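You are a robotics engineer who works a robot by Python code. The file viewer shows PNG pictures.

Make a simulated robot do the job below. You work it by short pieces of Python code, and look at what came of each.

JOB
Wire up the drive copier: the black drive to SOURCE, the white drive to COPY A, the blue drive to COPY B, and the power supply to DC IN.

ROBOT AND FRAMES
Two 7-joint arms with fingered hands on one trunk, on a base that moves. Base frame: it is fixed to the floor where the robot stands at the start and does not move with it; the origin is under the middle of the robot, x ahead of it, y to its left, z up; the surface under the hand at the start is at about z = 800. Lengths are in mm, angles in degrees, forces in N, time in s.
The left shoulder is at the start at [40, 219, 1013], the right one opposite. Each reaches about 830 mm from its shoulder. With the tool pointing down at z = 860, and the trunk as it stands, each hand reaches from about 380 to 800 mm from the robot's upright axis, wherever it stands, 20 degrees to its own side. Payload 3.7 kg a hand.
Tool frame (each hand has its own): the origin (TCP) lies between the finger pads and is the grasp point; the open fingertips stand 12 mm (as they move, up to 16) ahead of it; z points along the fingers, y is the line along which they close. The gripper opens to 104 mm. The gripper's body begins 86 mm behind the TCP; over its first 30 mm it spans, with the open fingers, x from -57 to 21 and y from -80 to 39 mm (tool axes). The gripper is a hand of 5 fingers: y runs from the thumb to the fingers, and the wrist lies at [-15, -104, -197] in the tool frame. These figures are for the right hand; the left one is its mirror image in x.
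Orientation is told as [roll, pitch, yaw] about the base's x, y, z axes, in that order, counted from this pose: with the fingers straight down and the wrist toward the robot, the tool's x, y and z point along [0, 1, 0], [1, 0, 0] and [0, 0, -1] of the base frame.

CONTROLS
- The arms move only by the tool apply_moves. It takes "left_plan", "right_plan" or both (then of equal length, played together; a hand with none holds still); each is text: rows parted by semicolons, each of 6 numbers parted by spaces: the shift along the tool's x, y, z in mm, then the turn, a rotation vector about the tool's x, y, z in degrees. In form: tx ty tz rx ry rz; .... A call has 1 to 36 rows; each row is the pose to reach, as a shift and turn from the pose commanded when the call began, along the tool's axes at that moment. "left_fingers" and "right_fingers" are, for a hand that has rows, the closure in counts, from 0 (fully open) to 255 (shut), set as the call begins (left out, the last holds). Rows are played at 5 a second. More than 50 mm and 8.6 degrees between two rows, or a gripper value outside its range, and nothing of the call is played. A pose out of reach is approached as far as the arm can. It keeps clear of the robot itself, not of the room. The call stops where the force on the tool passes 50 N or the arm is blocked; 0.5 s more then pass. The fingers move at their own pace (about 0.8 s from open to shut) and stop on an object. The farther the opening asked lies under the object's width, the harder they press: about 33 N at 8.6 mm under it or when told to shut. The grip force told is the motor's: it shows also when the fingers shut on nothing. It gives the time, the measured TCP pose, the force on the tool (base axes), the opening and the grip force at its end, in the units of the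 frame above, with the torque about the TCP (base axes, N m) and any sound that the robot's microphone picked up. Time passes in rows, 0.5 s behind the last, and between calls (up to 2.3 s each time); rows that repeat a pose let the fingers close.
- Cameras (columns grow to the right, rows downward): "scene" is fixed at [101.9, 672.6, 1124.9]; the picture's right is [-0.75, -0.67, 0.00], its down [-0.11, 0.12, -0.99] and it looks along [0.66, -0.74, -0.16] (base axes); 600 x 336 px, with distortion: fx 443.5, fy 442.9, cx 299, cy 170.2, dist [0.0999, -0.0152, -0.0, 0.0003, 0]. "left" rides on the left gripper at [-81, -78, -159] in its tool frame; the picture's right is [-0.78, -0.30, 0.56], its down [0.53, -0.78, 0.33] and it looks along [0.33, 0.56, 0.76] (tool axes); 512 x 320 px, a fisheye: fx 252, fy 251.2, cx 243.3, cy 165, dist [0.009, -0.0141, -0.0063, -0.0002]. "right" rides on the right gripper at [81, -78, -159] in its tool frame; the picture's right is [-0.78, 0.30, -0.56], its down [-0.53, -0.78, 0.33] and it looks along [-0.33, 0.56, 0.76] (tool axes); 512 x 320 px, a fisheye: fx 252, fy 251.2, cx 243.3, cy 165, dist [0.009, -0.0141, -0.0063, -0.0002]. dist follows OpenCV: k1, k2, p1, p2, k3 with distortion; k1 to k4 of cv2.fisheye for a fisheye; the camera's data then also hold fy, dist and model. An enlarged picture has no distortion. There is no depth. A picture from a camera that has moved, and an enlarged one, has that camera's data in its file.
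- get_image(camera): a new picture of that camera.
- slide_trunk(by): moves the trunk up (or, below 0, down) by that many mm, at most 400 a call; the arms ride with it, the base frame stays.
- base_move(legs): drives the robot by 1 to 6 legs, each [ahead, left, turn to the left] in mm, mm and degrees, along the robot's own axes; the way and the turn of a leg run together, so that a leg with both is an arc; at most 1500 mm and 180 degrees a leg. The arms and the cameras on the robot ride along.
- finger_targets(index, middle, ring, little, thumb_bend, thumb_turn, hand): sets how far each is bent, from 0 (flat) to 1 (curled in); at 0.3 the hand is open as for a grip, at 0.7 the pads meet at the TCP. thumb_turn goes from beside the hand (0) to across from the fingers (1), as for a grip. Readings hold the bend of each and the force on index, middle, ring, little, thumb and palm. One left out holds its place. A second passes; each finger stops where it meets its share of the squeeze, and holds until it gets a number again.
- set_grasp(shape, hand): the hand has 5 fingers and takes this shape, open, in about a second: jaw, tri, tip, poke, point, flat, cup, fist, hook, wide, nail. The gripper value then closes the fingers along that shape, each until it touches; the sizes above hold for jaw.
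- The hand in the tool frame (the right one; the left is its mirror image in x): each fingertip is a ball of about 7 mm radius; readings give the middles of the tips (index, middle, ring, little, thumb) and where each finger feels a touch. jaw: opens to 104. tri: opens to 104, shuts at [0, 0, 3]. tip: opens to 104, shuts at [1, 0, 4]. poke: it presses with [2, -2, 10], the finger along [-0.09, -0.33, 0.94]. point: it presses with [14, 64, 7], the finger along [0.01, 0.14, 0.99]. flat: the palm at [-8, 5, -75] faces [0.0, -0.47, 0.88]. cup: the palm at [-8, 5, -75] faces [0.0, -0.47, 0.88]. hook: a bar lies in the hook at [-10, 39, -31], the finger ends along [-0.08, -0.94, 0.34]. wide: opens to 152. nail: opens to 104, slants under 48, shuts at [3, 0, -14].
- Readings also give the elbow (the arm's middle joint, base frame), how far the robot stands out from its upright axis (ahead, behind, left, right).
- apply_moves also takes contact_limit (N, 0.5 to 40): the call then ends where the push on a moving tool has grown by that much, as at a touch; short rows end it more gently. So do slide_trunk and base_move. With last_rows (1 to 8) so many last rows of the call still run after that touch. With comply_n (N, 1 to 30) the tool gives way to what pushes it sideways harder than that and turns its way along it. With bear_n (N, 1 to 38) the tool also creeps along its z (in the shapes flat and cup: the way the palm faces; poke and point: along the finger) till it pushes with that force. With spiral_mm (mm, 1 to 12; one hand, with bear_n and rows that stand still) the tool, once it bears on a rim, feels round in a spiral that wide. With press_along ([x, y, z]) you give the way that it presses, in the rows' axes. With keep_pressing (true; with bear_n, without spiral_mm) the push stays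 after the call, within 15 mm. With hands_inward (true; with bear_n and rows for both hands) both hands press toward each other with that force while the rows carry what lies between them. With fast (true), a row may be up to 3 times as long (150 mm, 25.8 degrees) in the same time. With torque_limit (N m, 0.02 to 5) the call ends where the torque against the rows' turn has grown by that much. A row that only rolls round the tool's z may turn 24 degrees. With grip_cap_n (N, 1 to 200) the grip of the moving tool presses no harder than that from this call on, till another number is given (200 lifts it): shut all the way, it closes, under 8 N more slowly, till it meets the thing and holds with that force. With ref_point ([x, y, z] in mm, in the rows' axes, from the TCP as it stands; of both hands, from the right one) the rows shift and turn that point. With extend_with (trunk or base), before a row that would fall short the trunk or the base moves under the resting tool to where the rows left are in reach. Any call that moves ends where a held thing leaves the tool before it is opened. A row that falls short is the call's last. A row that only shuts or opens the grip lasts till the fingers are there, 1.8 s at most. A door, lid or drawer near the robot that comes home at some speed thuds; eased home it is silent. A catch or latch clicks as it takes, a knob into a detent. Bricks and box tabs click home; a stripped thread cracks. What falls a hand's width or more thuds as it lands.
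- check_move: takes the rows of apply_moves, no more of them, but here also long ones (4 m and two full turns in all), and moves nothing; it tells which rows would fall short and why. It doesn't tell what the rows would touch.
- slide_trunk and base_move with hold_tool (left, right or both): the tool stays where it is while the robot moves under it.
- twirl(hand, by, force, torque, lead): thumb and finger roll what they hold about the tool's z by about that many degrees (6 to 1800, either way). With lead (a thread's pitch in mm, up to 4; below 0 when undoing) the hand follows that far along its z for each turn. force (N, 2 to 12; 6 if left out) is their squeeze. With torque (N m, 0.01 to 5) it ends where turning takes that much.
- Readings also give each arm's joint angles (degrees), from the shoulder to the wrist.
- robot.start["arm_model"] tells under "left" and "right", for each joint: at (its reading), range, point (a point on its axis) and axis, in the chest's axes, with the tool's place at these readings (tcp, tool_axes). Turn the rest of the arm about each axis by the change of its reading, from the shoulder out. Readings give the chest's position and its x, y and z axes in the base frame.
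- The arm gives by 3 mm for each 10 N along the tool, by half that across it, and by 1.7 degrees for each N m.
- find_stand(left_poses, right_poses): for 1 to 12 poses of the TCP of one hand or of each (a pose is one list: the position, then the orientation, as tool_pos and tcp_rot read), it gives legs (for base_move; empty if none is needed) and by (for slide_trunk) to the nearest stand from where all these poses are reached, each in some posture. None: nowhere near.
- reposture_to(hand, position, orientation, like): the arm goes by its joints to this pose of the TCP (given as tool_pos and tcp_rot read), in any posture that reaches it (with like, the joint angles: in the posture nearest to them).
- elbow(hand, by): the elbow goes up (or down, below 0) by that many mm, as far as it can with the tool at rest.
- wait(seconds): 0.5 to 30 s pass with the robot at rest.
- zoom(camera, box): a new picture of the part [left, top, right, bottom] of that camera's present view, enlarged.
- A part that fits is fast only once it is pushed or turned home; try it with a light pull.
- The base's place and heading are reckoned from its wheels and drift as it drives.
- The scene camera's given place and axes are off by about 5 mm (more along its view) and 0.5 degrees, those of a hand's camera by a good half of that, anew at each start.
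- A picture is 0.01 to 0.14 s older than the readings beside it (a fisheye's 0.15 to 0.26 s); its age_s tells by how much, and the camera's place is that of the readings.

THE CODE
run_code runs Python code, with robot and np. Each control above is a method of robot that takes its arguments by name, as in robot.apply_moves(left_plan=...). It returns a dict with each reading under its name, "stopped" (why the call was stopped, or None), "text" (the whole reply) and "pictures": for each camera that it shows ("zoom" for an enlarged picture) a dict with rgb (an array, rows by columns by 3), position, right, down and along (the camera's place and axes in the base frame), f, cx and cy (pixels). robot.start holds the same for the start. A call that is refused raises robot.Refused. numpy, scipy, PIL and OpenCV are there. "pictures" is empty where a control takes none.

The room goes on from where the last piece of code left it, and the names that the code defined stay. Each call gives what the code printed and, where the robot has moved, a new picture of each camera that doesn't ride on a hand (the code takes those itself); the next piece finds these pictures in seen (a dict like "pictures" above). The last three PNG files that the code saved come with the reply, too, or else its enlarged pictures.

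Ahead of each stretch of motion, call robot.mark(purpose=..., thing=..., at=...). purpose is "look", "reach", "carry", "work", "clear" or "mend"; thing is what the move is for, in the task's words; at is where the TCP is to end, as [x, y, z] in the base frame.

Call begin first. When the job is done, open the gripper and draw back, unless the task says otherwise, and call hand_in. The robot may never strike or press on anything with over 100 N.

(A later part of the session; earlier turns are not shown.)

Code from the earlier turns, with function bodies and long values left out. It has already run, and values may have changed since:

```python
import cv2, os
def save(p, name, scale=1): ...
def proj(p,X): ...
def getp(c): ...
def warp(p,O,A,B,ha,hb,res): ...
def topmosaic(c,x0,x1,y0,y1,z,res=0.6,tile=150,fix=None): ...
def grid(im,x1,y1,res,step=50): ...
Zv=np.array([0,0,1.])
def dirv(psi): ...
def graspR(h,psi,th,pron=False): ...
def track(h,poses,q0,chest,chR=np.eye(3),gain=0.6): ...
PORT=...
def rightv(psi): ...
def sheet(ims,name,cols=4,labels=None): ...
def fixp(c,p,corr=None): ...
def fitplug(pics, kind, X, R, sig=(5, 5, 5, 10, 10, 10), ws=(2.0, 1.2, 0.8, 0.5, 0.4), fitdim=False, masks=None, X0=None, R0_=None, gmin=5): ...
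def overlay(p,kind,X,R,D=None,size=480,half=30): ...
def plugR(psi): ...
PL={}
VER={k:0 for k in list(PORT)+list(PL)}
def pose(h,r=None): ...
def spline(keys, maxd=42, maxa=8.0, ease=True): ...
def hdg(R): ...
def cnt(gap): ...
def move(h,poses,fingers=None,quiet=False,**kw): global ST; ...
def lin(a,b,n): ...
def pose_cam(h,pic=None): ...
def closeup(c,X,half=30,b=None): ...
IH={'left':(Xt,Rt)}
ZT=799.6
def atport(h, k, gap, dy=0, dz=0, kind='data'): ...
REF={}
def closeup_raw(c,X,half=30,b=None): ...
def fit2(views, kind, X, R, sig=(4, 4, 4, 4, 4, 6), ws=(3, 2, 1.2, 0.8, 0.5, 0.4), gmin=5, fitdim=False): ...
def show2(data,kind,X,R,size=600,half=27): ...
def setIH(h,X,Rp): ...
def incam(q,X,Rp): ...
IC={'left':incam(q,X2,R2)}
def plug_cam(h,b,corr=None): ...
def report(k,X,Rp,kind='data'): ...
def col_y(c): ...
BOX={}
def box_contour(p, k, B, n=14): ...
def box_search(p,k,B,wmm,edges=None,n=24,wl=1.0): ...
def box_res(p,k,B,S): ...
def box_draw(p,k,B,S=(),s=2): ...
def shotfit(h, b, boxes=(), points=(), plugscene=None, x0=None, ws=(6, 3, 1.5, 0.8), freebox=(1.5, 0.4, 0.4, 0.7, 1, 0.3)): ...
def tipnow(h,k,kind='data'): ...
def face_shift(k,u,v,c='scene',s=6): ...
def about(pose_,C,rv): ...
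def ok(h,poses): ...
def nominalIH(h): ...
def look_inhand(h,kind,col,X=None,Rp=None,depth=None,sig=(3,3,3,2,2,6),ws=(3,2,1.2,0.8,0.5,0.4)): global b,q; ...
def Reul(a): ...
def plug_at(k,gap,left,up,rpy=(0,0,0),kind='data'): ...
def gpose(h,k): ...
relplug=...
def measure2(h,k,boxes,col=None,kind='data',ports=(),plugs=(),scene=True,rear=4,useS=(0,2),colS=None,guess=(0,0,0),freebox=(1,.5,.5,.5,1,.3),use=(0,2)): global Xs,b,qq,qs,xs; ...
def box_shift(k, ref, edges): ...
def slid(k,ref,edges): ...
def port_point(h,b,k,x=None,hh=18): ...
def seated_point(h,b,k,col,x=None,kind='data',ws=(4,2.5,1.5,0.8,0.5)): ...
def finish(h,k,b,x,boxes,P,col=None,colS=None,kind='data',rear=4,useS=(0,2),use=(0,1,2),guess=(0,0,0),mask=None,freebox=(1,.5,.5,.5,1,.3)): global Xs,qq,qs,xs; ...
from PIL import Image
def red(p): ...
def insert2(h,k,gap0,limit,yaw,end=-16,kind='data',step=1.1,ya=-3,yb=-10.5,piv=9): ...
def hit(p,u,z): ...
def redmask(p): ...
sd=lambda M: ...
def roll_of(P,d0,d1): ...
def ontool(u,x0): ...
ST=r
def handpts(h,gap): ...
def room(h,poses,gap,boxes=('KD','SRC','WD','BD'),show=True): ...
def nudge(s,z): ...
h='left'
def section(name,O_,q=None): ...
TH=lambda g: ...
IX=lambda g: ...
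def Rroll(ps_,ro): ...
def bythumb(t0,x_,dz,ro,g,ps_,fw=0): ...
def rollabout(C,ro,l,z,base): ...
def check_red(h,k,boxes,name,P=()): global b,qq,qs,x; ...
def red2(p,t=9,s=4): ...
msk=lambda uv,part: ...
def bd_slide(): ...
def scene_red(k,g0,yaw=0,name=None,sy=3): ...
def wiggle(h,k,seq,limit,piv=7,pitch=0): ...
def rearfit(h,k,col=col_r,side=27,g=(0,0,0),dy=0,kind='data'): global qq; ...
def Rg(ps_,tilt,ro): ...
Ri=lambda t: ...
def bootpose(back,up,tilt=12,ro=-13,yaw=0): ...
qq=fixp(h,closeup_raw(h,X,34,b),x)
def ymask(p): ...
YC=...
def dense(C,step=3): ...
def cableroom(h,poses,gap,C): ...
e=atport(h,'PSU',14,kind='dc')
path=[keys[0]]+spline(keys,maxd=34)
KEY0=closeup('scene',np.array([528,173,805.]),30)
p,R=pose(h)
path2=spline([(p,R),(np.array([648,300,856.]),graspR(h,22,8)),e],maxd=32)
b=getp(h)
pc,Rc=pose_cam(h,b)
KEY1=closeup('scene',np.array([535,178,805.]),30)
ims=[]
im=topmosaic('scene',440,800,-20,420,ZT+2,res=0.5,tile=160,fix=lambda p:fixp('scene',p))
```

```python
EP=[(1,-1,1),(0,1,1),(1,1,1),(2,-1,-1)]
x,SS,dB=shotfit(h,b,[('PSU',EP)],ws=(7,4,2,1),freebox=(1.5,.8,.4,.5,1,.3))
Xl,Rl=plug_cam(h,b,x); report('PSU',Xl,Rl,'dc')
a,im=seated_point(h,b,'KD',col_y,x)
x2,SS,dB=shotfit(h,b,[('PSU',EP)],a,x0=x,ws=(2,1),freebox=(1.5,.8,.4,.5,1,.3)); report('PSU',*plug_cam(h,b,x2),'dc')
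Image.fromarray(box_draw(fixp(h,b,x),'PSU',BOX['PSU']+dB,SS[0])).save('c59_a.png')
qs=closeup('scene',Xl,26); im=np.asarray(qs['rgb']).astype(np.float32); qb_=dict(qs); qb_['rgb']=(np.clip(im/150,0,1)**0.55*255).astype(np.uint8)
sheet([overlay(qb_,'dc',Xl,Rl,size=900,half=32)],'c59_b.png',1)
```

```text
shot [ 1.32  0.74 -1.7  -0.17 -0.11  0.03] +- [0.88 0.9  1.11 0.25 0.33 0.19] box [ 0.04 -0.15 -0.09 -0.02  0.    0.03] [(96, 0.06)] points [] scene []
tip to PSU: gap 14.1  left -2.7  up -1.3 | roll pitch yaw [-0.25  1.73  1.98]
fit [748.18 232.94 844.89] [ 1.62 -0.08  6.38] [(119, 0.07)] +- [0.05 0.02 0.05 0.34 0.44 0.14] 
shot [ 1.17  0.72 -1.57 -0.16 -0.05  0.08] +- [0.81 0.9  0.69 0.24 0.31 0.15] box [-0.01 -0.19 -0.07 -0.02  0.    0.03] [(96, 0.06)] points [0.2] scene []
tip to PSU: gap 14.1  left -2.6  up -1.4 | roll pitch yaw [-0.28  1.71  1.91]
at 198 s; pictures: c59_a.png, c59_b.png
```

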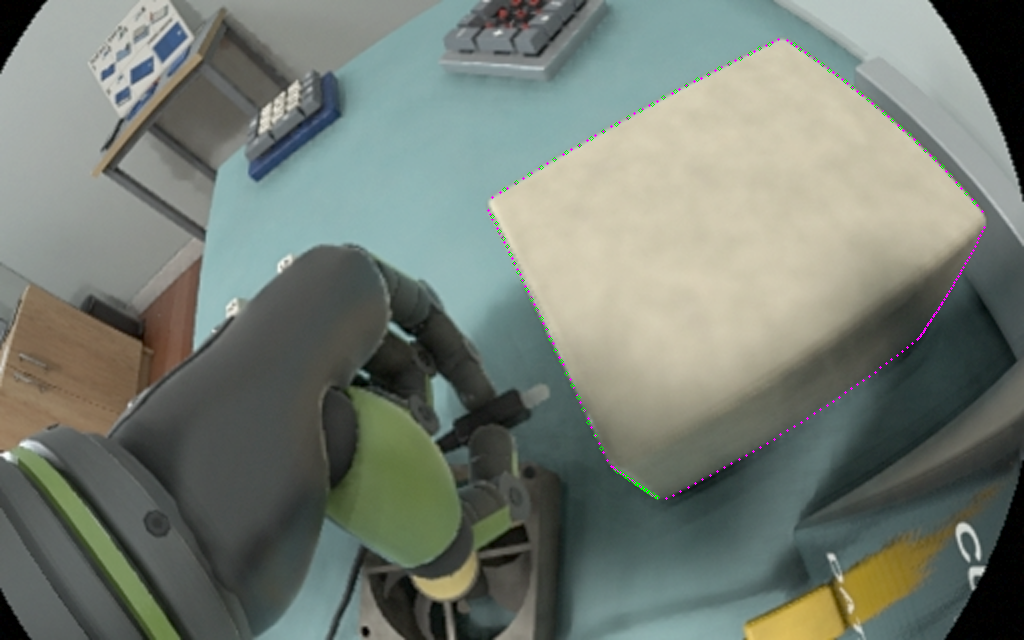

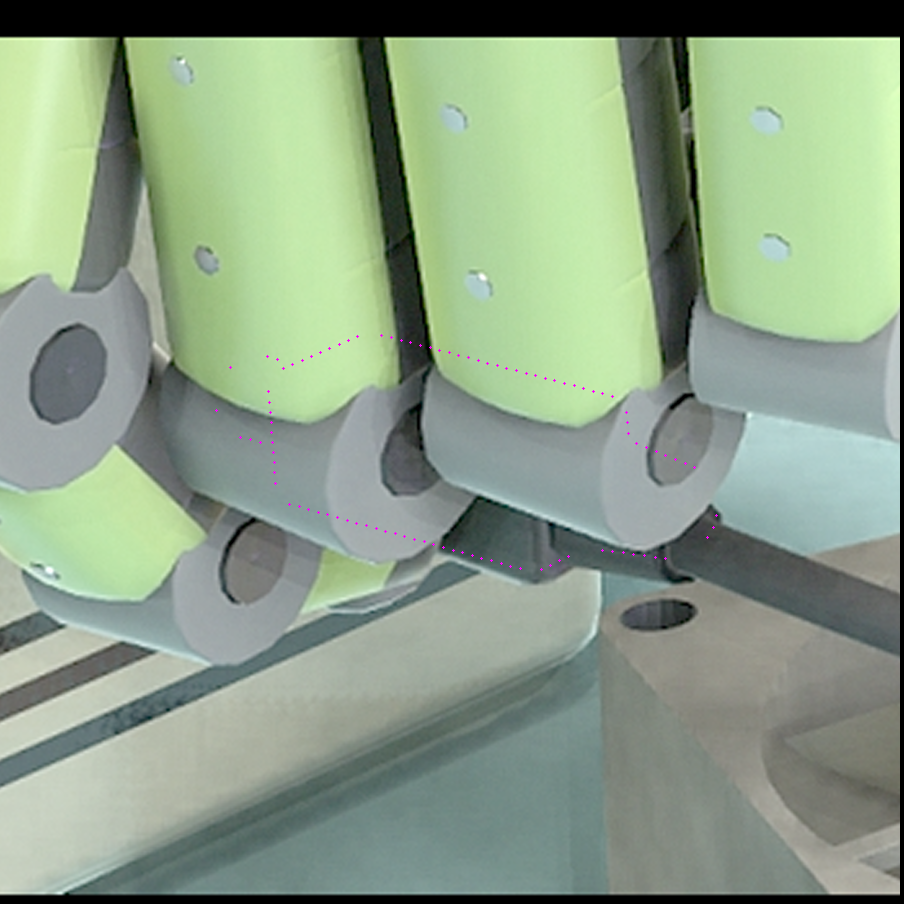

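```python
def check_dc(h,k,x,name,g=(0,0,-0.8),useH=(0,1,2),mH=None,u_from=-4,sig=(2,2,2,2,3,3)):
    global qq,qs
    Xl,Rl=plug_cam(h,b,x); qq=fixp(h,closeup_raw(h,Xl,34,b),x); qs=closeup('scene',Xl-Rl[:,0]*10,22)
    a0,a1=proj(qs,np.array([Xl+Rl[:,0]*u_from-Zv*2,Xl-Rl[:,0]*30-Zv*0.5]))
    mS=lambda uv,part:(uv[:,0]>a0[0])&(uv[:,1]>a0[1]+(uv[:,0]-a0[0])*(a1[1]-a0[1])/(a1[0]-a0[0]))
    Xj,Rj,data=fit2([(qq,useH,None,1,mH),(qs,(0,2),None,1.5,mS)],'dc',Xl+np.array(g,float),Rl,sig=sig,ws=(2,1.5,1,0.7,0.5)); report(k,Xj,Rj,'dc')
    c,Rc=incam(qq,Xj,Rj); print('range %.1f'%np.linalg.norm(c)); sheet(show2(data,'dc',Xj,Rj,size=700),name,2); return Xj,Rj,c,Rc
Xj,Rj,c,Rc=check_dc(h,'PSU',x2,'c60_a.png',u_from=-8)
```

```text
fit [670.86 329.75 842.32] [-2.25  8.11 13.62] [(99, 0.06), (13, 0.15)] +- [0.07 0.09 0.18 0.83 0.75 0.39] 
tip to PSU: gap 14.9  left -0.5  up -5.7 | roll pitch yaw [-2.25  8.11  5.1 ]
range 183.1
at 198 s; pictures: c60_a.png
```

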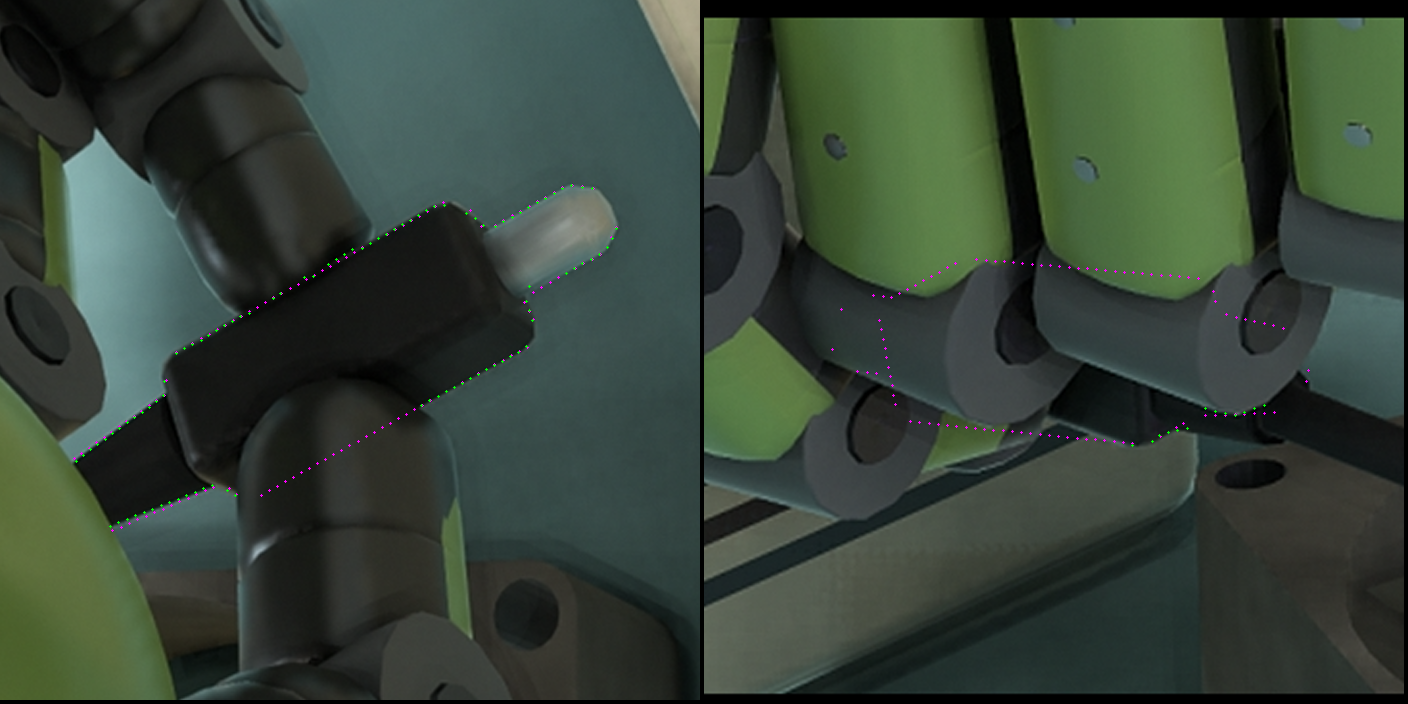

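```python
col_k=lambda c:c.mean(-1)<42
def check_dc(h,k,x,name,g=(0,0,-0.8),dp=0,useH=(0,1,2),mH=None,u_from=-4,sig=(2,2,2,2,3,3),colS=col_k):
    global qq,qs
    Xl,Rl=plug_cam(h,b,x); qq=fixp(h,closeup_raw(h,Xl,34,b),x); qs=closeup('scene',Xl-Rl[:,0]*10,22)
    a0,a1=proj(qs,np.array([Xl+Rl[:,0]*u_from-Zv*3,Xl-Rl[:,0]*30-Zv*1.5]))
    mS=lambda uv,part:(uv[:,0]>a0[0])&(uv[:,1]>a0[1]+(uv[:,0]-a0[0])*(a1[1]-a0[1])/(a1[0]-a0[0]))
    Xj,Rj,data=fit2([(qq,useH,None,1,mH),(qs,(0,2),colS,1.5,mS)],'dc',Xl+np.array(g,float),Rl@Reul((0,dp,0)),sig=sig,ws=(1.5,1,0.7,0.5)); report(k,Xj,Rj,'dc')
    c,Rc=incam(qq,Xj,Rj); print('range %.1f'%np.linalg.norm(c)); sheet(show2(data,'dc',Xj,Rj,size=700),name,2); return Xj,Rj,c,Rc
Xj,Rj,c,Rc=check_dc(h,'PSU',x2,'c61_a.png',g=(-0.2,0.2,-0.5),dp=-2.5,u_from=-4)
```

```text
fit [671.29 329.23 843.57] [-0.25 -0.11  9.52] [(92, 0.06), (15, 0.06)] +- [0.07 0.06 0.11 0.75 0.43 0.21] 
tip to PSU: gap 14.2  left -2.7  up -1.2 | roll pitch yaw [-0.25 -0.11  1.  ]
range 181.7
at 198 s; pictures: c61_a.png
```

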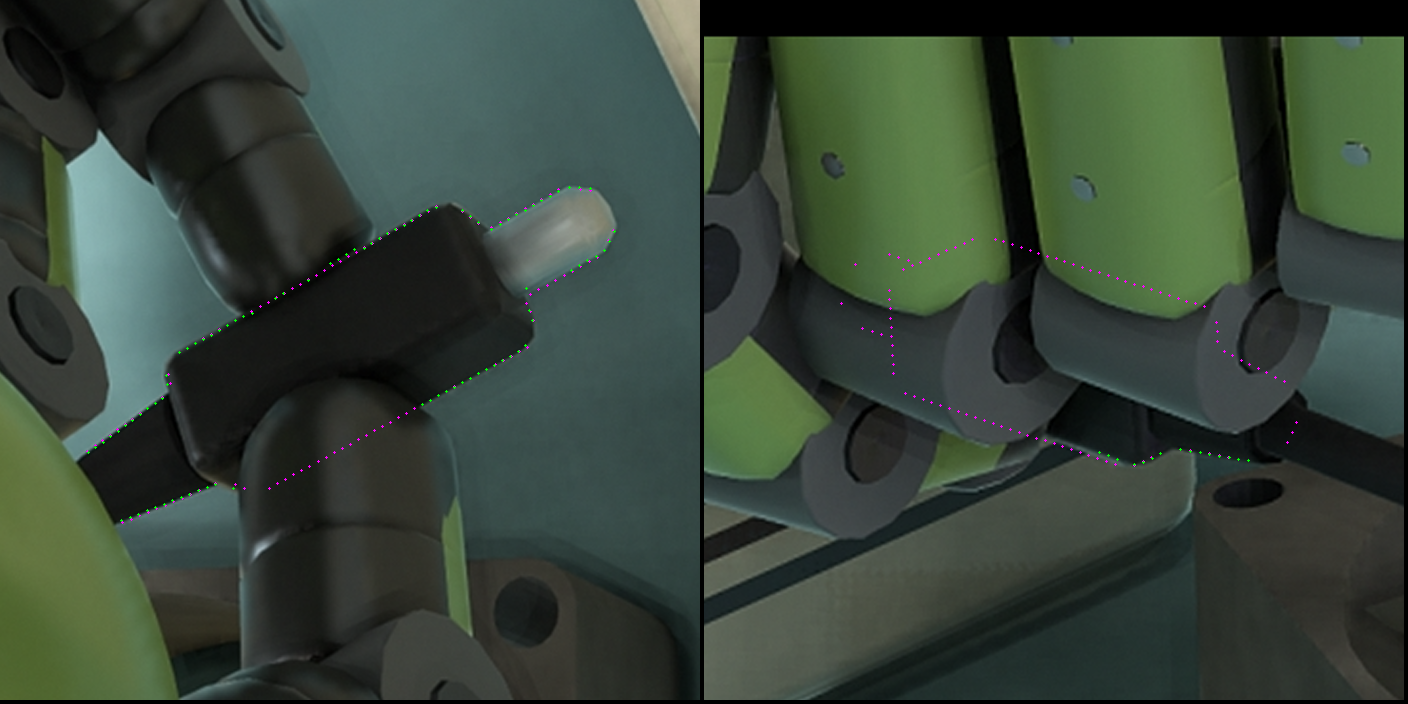

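```python
IC[h]=(c,Rc); setIH(h,*plug_at('PSU',14.2,-2.7,-1.2,(0,-0.1,1.0),'dc')); PSU0=PORT['PSU'][0].copy()
def insert3(h,k,gap0,limit,yaw,end=-16,kind='dc',step=1.1,ya=-3,yb=-10.5,piv=9):
    gs=[g_ for g_ in(gap0-3,gap0-6.5,4.5,2.6) if g_<gap0-1 and g_>2]; gs=sorted(set(gs),reverse=True)+list(np.arange(1.0,end-0.01,-step)); O,ps=PORT[k]; C=O-dirv(ps)*piv
    path=[about(atport(h,k,g,kind=kind),C,Zv*yaw*np.clip((g-ya)/(yb-ya),0,1)) for g in gs]
    path[0]=lin(pose(h),path[0],[0.8])[0]
    r=move(h,path+[path[-1]],contact_limit=limit); tipnow(h,k,kind); return r
robot.mark(purpose='work',thing='power cable plug into the power supply',at=[float(v) for v in atport(h,'PSU',-9,kind='dc')[0]])
r=insert3(h,'PSU',14.2,9,0)
print([r_[2:] for r_ in REF['PSU']],[face_shift('PSU',*r_[2:]) for r_ in REF['PSU']])
b=getp(h); x,SS,dB=shotfit(h,b,[('PSU',EP)],ws=(7,4,2,1),freebox=(1.5,.8,.4,.5,1,.3)); Xl,Rl=plug_cam(h,b,x); report('PSU',Xl,Rl,'dc')
qq=fixp(h,closeup_raw(h,Xl,34,b),x); qs=closeup('scene',Xl-Rl[:,0]*10,26)
sheet([overlay(qq,'dc',Xl,Rl,size=700,half=27),overlay(qs,'dc',Xl,Rl,size=700,half=30)],'c62_a.png',2)
```

```text
in hand [ -3.13  -4.65 -10.25]
t 202.0 stopped: stopped in row 18 (left hand): the force on the tool changed by as much as was asked; the commanded pose now lies on the row's line, as far along as the tool got | chest [241.9, -332.5, 1222.0] robot [242.0, -333.5, 0.2]
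  left [688.9, 340.6, 834.0] [-7.8, -0.1, 97.7] F [-3.6, 0.3, 0.5] Tq [0.0, -0.06, -0.01] gap 5.4 grip 15.1 
    q [61.9, 67.6, -88.2, 60.2, 50.3, -62.8, 111.8] elbow [400.5, 171.7, 1157.6] tips [-3.5, 8.8, -13.3] [-0.8, -11.8, -15.0] ff [13.3, 0.0, 0.0, 0.0, 13.3, 0.1]
  > left_touch: [[-0.2, 4.4, -10.4], -, -, -, [1.2, -7.6, -11.8]]
  > left joints allow a turn about the tool's z of: [60.0, -40.0]
  > stopped in row 18 (left hand): the force on the tool changed by as much as was asked; the commanded pose now lies on the row's line, as far along as the tool got
  err [-9.07 -0.5  -0.24] [-0.02  0.2   0.5 ]
tip to PSU: gap -6.5  left 1.1  up -0.3 | roll pitch yaw [0.01 0.2  0.5 ]
[(0, 0), (-15, 19), (0, 19), (15, 19), (-15, 31), (15, 31)] [(np.float64(5.7), np.float64(-4.95), 0.44), (np.float64(1.05), np.float64(0.6), 0.14), (np.float64(-5.25), np.float64(6.0), 0.18), (np.float64(-4.5), np.float64(0.45), 0.2), (np.float64(2.1), np.float64(-1.95), 0.26), (np.float64(4.2), np.float64(0.9), 0.33)]
shot [ 0.53  0.6  -0.92 -0.03 -0.01 -0.03] +- [0.89 0.87 1.03 0.25 0.33 0.18] box [ 0.08 -0.1  -0.06 -0.01 -0.    0.01] [(96, 0.07)] points [] scene []
tip to PSU: gap -6.6  left 1.9  up 0.1 | roll pitch yaw [-0.12  0.08  0.54]
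at 202 s; pictures: scene, c62_a.png
```

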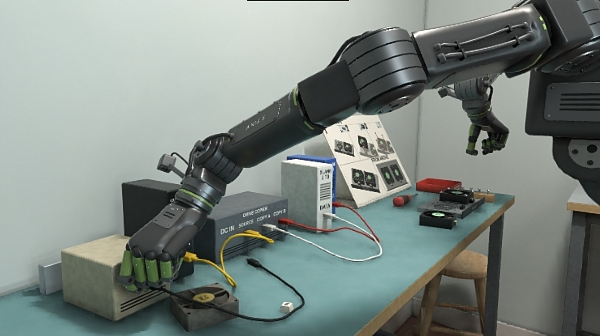

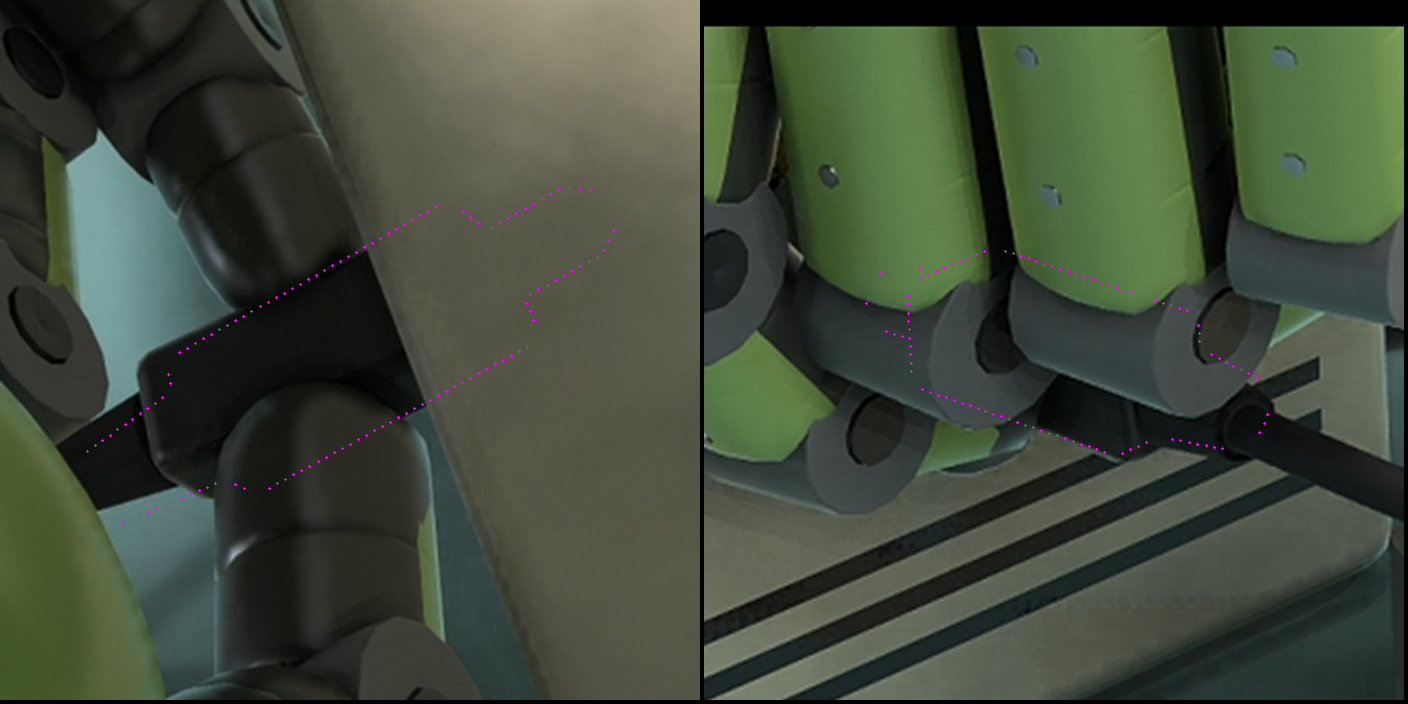

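```python
def topfit(h,k,g,dy,kind='dc',col=None):
    global qq
    O,ps=PORT[k]; Xl,Rl=plug_cam(h,b,x); qq=fixp(h,closeup_raw(h,Xl,34,b),x); top=BOX['SRC' if k=='DCIN' else k][3]
    E0,E1=proj(qq,np.array([O+Zv*(top-1)+dirv(ps)*0.5+rightv(ps)*10,O+Zv*(top-1)+dirv(ps)*0.5+rightv(ps)*30]))
    nrm=np.array([-(E1-E0)[1],(E1-E0)[0]]); nrm/=np.linalg.norm(nrm); nrm*=np.sign((proj(qq,Xl-Rl[:,0]*60)-E0)@nrm)
    Xa,Ra,data=fit2([(qq,(0,2),col,1,lambda uv,part:(uv-E0)@nrm>10)],kind,Xl+Rl@np.array(g,float),Rl@Reul((0,0,dy)),sig=(2,2,0.2,1,1,4),ws=(1.5,1.0,0.7,0.5)); report(k,Xa,Ra,kind)
    print('body centre left %.2f'%(-(Xa-O)@rightv(ps))); return show2(data,kind,Xa,Ra,size=600)
ims=topfit(h,'PSU',(-1.9,0.2,0),-4)
# has the power supply slid? its rear-left edge and top, by the scene camera
def psu_slide():
    keep=PORT['PSU'][0].copy(); PORT['PSU'][0]=PSU0.copy(); ps=PORT['PSU'][1]; pp=closeup('scene',PSU0+plugR(ps)@np.array([128,48,0.]),55); best=[]
    for s in np.arange(0,25,1.0):
        PORT['PSU'][0]=PSU0+dirv(ps)*s; S=box_search(pp,'PSU',BOX['PSU'],1.0,[(2,1,1)]); best.append((len(S),-s,np.median(box_res(pp,'PSU',BOX['PSU'],S)) if S else 9))
    PORT['PSU'][0]=keep; best=[v for v in best if v[0]>12]; print([(n,-s,round(float(r_),2)) for n,s,r_ in best])
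psu_slide(); sheet(ims,'c63_a.png',2)
```

```text
fit [688.29 336.84 844.93] [-0.48  0.04  4.36] [(43, 0.06)] +- [0.18 0.12 0.2  0.9  0.97 0.55] 
tip to PSU: gap -3.7  left 0.3  up 0.1 | roll pitch yaw [-0.48  0.04 -4.16]
body centre left 1.93
[(24, np.float64(0.0), -0.04), (24, np.float64(1.0), 0.41), (24, np.float64(2.0), 0.87), (17, np.float64(3.0), 1.0)]
at 202 s; pictures: c63_a.png
```

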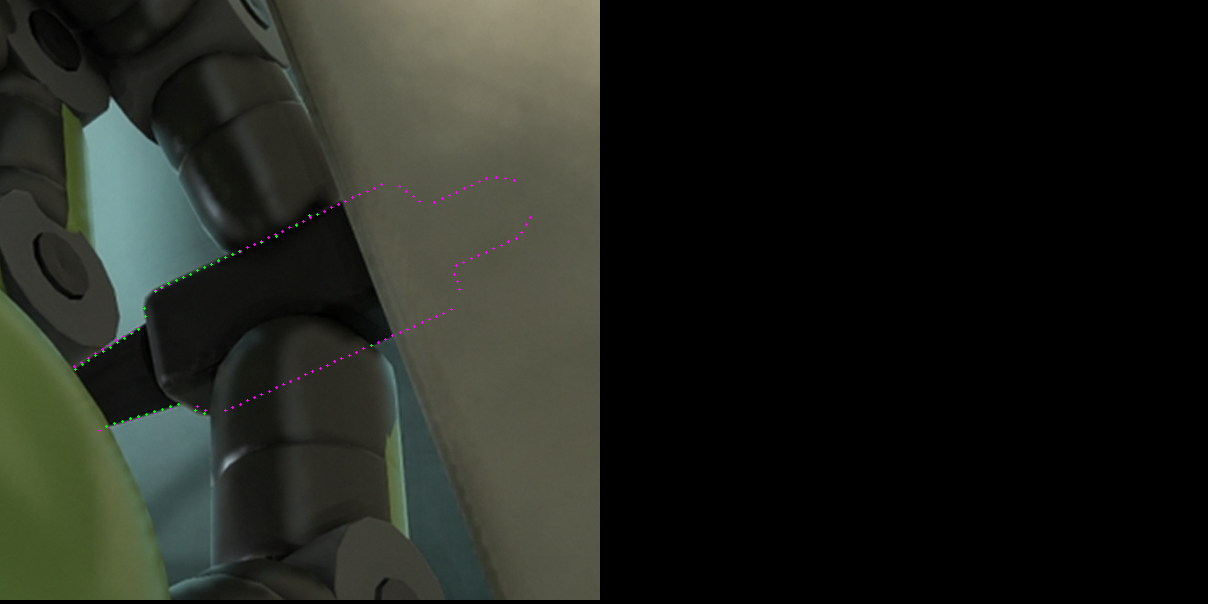

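```python
r=wiggle(h,'PSU',[(-0.3,2.5),(0,4.5),(0.8,5.5),(1.8,6),(2.9,6.3),(4,6.6),(5.1,7),(6.2,7),(7.3,7),(8.4,7),(9.5,7),(10.5,7),(10.5,7)],10,piv=0); tipnow(h,'PSU','dc')
psu_slide()
b=getp(h); x,SS,dB=shotfit(h,b,[('PSU',EP)],ws=(7,4,2,1),freebox=(1.5,.8,.4,.5,1,.3))
ims=topfit(h,'PSU',(-1.9,0.2,0),-4); sheet(ims,'c64_a.png',2)
```

```text
t 204.8 stopped: None | chest [242.4, -332.5, 1220.9] robot [241.9, -333.5, 0.3]
  left [694.1, 340.1, 833.7] [-8.0, -0.3, 104.3] F [-10.3, -1.8, 0.5] Tq [0.02, -0.1, -0.04] gap 5.4 grip 14.8 
    q [62.4, 63.5, -87.1, 54.5, 51.2, -67.0, 114.6] elbow [421.0, 162.6, 1151.0] tips [-3.5, 8.8, -13.3] [-0.8, -11.8, -15.0] ff [13.5, 0.0, 0.0, 0.1, 13.9, 0.0]
  > left_touch: [[-0.8, 4.3, -10.0], -, -, -, [1.7, -7.2, -12.0]]
  > left joints allow a turn about the tool's z of: [70.0, -30.0]
  > heard: snap
  err [-4.98  0.22 -0.3 ] [ 0.24 -0.14 -0.4 ]
tip to PSU: gap -11.9  left 2.6  up -0.6 | roll pitch yaw [ 0.2 -0.   7.1]
[(24, np.float64(0.0), -0.09), (24, np.float64(1.0), 0.39), (24, np.float64(2.0), 0.86), (19, np.float64(3.0), 1.0)]
shot [ 0.5   2.23 -1.73 -0.14  0.03  0.02] +- [0.89 0.91 1.02 0.27 0.34 0.19] box [ 0.35 -0.22 -0.13 -0.01 -0.    0.02] [(96, 0.1)] points [] scene []
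fit [693.55 335.63 844.27] [-0.43 -0.05 10.7 ] [(34, 0.06)] +- [0.19 0.16 0.2  0.97 0.98 0.74] 
tip to PSU: gap -8.7  left 0.8  up -0.5 | roll pitch yaw [-0.43 -0.05  2.18]
body centre left -0.06
at 205 s; pictures: scene, c64_a.png
```

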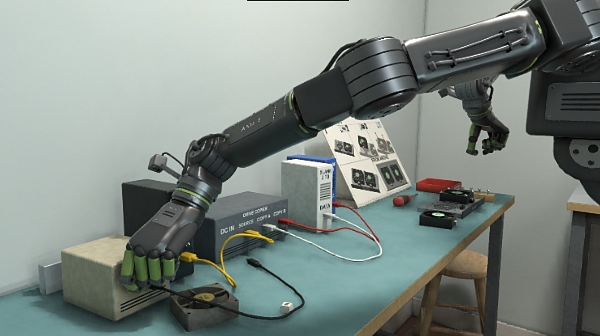

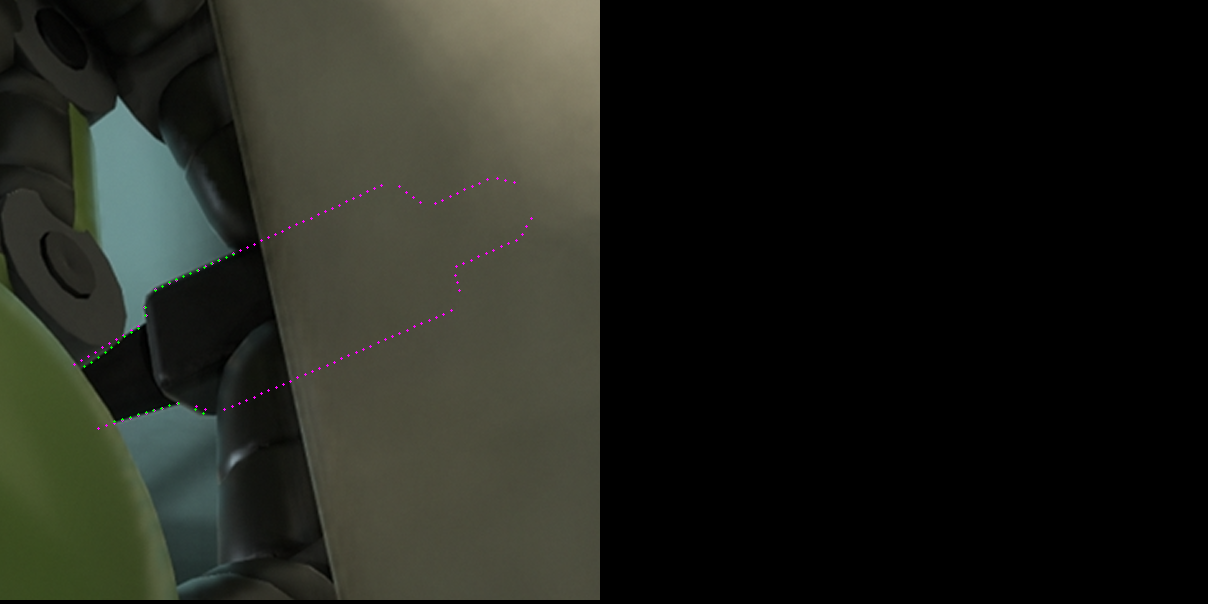

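```python
im=topmosaic('scene',440,800,-20,420,ZT+2,res=0.5,tile=160,fix=lambda p:fixp('scene',p)); Image.fromarray(grid(im,800,420,0.5)).save('c65_a.png')
save(closeup('scene',np.array([640,160,825.]),120),'c65_b.png',2)
qs=closeup('scene',np.array([718,102,ZT+5]),30)
Xa,Ra,D,st=fitplug([qs],'dc',np.array([718,102,ZT+5]),plugR(-5),sig=(6,6,0.02,.3,.3,15),ws=(4,3,2,1.2,0.8,0.5)); print(Xa,hdg(Ra),st)
sheet([overlay(qs,'dc',Xa,Ra,size=600)],'c65_c.png',2)
```

```text
[719.31 103.7  804.6 ] -6.664310337387592 (64, 0.09683984804735563)
at 205 s; pictures: c65_a.png, c65_b.png, c65_c.png
```

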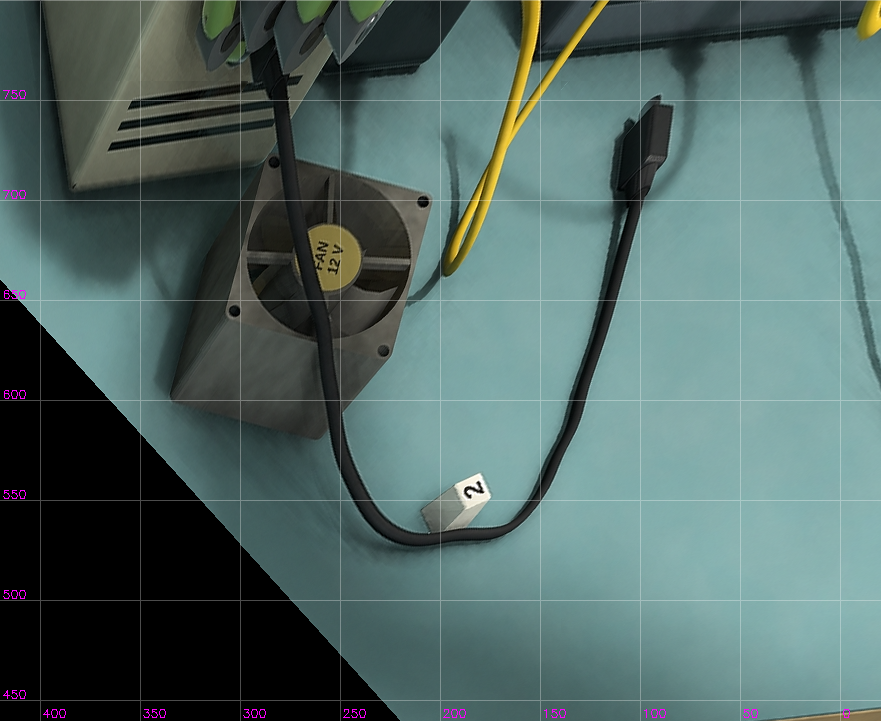

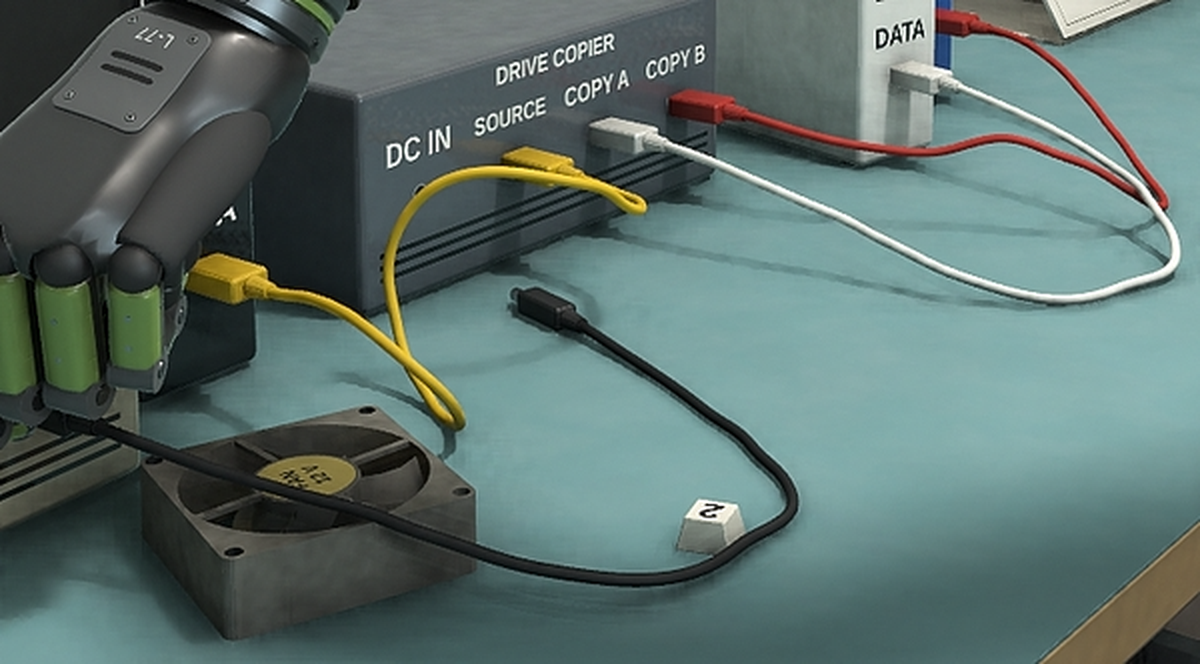

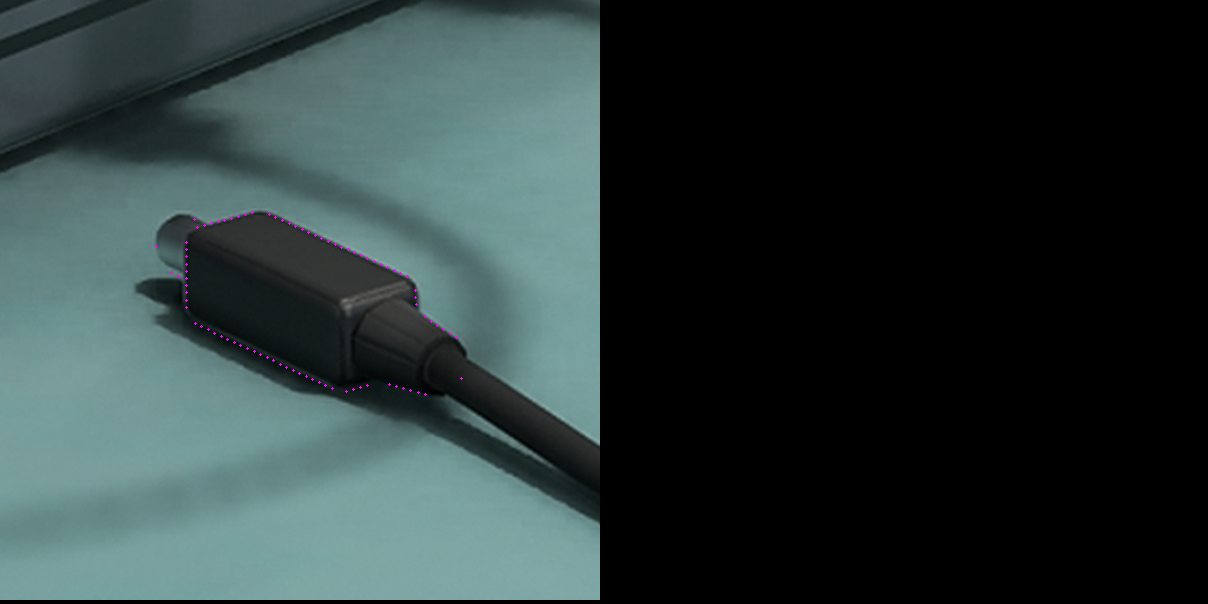

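```python
PL['k2']=(np.array([719.0,104.3,804.6]),plugR(-10)); VER['k2']=2; nominalIH(h); g=gpose(h,'k2'); d2=dirv(-10)
p,R=pose(h); O,ps=PORT['PSU']; d=dirv(ps); Rs=graspR(h,ps,8); Ri=lambda t:lin((p,R),(p,Rs),[t])[0][1]
rel=[(p-d*4,R),(p-d*6.5,Ri(0.4)),(p-d*8+Zv*5,Ri(0.8)),(p-d*12+Zv*18,Rs),(p-d*24+Zv*34,Rs)]
S2=(g[0]-d2*80+Zv*16,g[1])
keys=[rel[-1],(np.array([630,265,878.]),graspR(h,3,8)),(np.array([615,170,868.]),graspR(h,-6,8)),(S2[0]+[-8,10,20],g[1]),S2]
trav=spline(keys,maxd=45); cableroom(h,trav,21,YC); room(h,rel+trav+[g],21,boxes=('KD','PSU','SRC'))
cableroom(h,[(g[0]-d2*s,g[1]) for s in(70,60,50,40,30,20,10,0)],21,YC)
print([round(t[3]) for t in track(h,rel+trav+[g],ST['left_joint angles'],np.array(ST['chest position']))])
if ok(h,rel+trav+[g]):
    robot.mark(purpose='clear',thing='power cable plug in the power supply',at=[float(v) for v in rel[-1][0]])
    r=move(h,rel,cnt(21))
    robot.mark(purpose='reach',thing='power cable plug for DC IN',at=[float(v) for v in g[0]])
    r=move(h,trav)
    shift,psi,ims=relplug(h,'k2',None,ws=(4,3,2,1.2,0.8,0.5)); save(b,'c66_b.png',2); sheet(ims,'c66_a.png',2)
    save(closeup('scene',PORT['PSU'][0]-d*15,35),'c66_c.png',2)
```

```text
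52t 45t 53t 57i 55t 45t 39i 31i
{'table-index': (0, 13), 'PSU-index': (9, 0), 'table-curled': (21, 13), 'PSU-curled': (24, 0), 'table-thumb': (1, 13), 'PSU-thumb': (4, 0), 'KD-camera': (14, 0)}
19i 10i 1i -8i -11i -8c -9c -11c
[44, 44, 44, 43, 41, 39, 38, 36, 34, 31, 28, 26, 25, 26]
every row is in reach
t 206.2 stopped: None | chest [243.0, -331.0, 1222.6] robot [241.9, -333.5, 0.3]
  left [675.6, 335.3, 868.8] [-7.9, 0.3, 98.6] F [0.2, 0.0, 0.1] Tq [-0.02, -0.01, -0.03] gap 20.9 grip 0.1 
    q [63.6, 73.4, -85.7, 69.4, 50.0, -68.6, 112.3] elbow [377.3, 183.7, 1175.2] tips [-2.2, 17.9, -14.1] [-1.9, -17.8, -15.0] ff [0.0, 0.0, 0.1, 0.0, 0.1, 0.1]
  > left joints allow a turn about the tool's z of: [60.0, -50.0]
  err [ 5.24 -1.24  1.1 ] [-0.31  0.05  0.08]
t 208.2 stopped: None | chest [243.8, -332.5, 1222.2] robot [241.9, -333.5, 0.3]
  left [636.2, 120.3, 807.3] [-7.7, 0.1, 80.0] F [0.1, -1.1, 0.7] Tq [-0.01, 0.01, 0.04] gap 20.4 grip 0.1 
    q [54.9, 71.2, -92.2, 107.3, 31.2, -79.1, 137.8] elbow [379.2, 179.3, 1153.8] tips [-2.2, 17.9, -14.1] [-1.9, -17.8, -15.0] ff [0.0, 0.0, 0.0, 0.0, 0.0, 0.1]
  > left joints allow a turn about the tool's z of: [360.0, -70.0]
  err [-0.9   0.54 -1.12] [-0.05  0.31 -0.  ]
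fit [718.05 102.94 804.58] [-0.36  0.   -7.32] [(135, 0.06)] +- [0.05 0.03 0.05 0.26 0.29 0.17] 
camera asks for a shift of [ 80.81 -15.07] | map asks [ 79.69 -14.44] | heading -7.3 | reading [636.2 120.3 807.3] camera [634.06 119.43 807.24]
at 208 s; pictures: scene, c66_b.png, c66_a.png, c66_c.png
```

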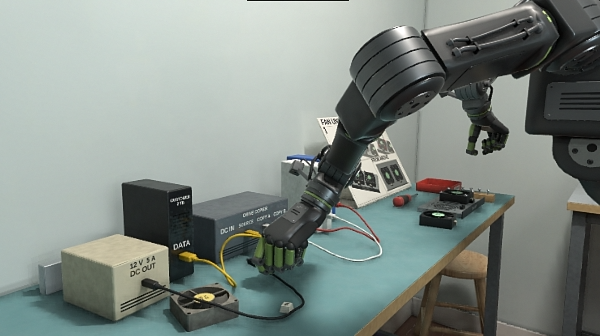

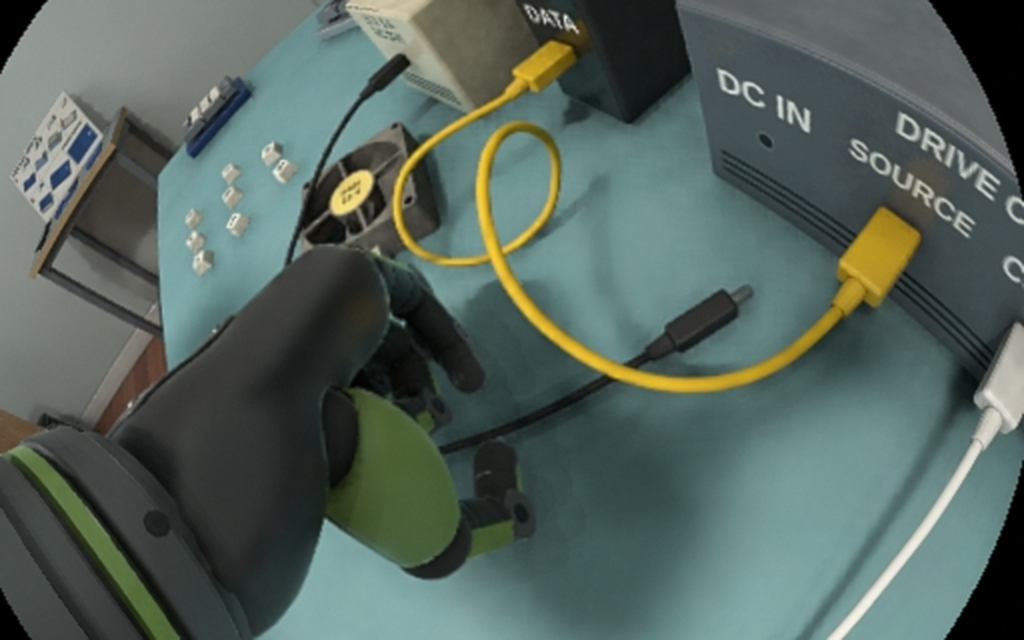

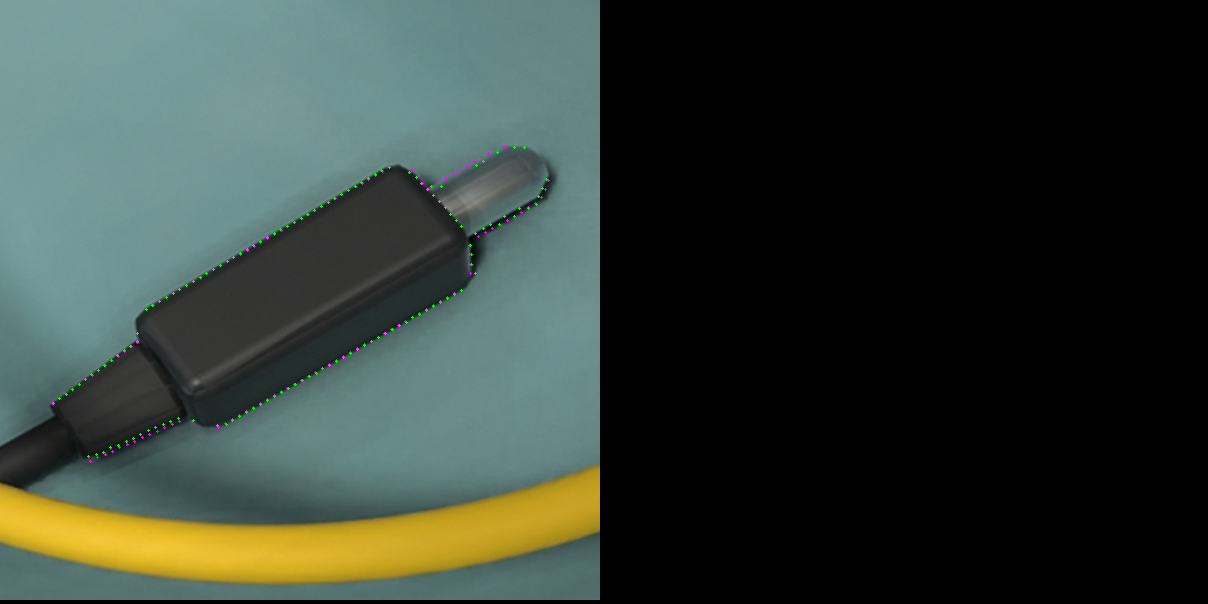

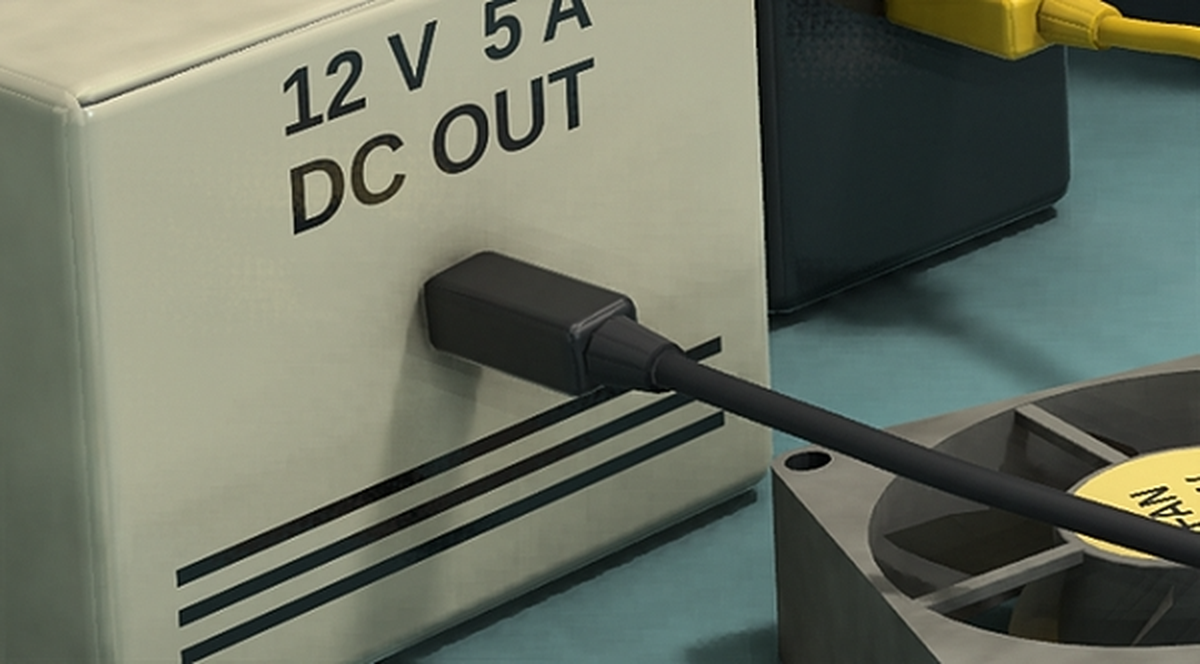

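```python
K2B=b
p,R=pose(h); d2=dirv(psi); gp=(np.r_[p[:2]+shift-d2[:2]*2.5,792.6],graspR(h,psi,8))
dd=gp[0]-p; path=[]
for t,z in[(0.1,11),(0.25,7),(0.42,5),(0.58,4.5),(0.73,4),(0.86,4),(0.96,3.5),(1,2.5)]:
    path.append((np.r_[(p+dd*t)[:2],792.6+z],lin((p,R),gp,[min(1,t*2)])[0][1]))
path+=[(gp[0]+Zv*z,gp[1]) for z in np.arange(1.5,-4.1,-1.0)]
r=move(h,path,contact_limit=3)
b=getp(h); save(b,'c67_a.png',2); save(closeup('scene',np.array([715,130,835.]),80),'c67_b.png',2)
```

```text
t 213.3 stopped: stopped in row 14 (left hand): the force on the tool changed by as much as was asked; the commanded pose now lies on the row's line, as far along as the tool got | chest [244.2, -333.5, 1223.8] robot [241.9, -333.5, 0.3]
  left [714.9, 104.1, 793.6] [-8.1, 0.1, 82.7] F [-1.0, 0.8, 0.6] Tq [-0.01, -0.01, 0.02] gap 21.1 grip 0.1 
    q [58.0, 57.6, -90.1, 89.5, 35.3, -79.2, 133.8] elbow [438.9, 141.9, 1125.0] tips [-2.2, 17.9, -14.1] [-1.9, -17.8, -15.0] ff [0.8, 0.1, 0.1, 0.0, 0.2, 0.0]
  > left_touch: [[-1.9, 18.1, -6.8], -, -, -, [3.2, -21.3, -8.7]]
  > left joints allow a turn about the tool's z of: [360.0, -90.0]
  > stopped in row 14 (left hand): the force on the tool changed by as much as was asked; the commanded pose now lies on the row's line, as far along as the tool got
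  err [ 0.37 -1.45  4.5 ] [-0.11 -0.09  0.02]
at 213 s; pictures: scene, c67_a.png, c67_b.png
```

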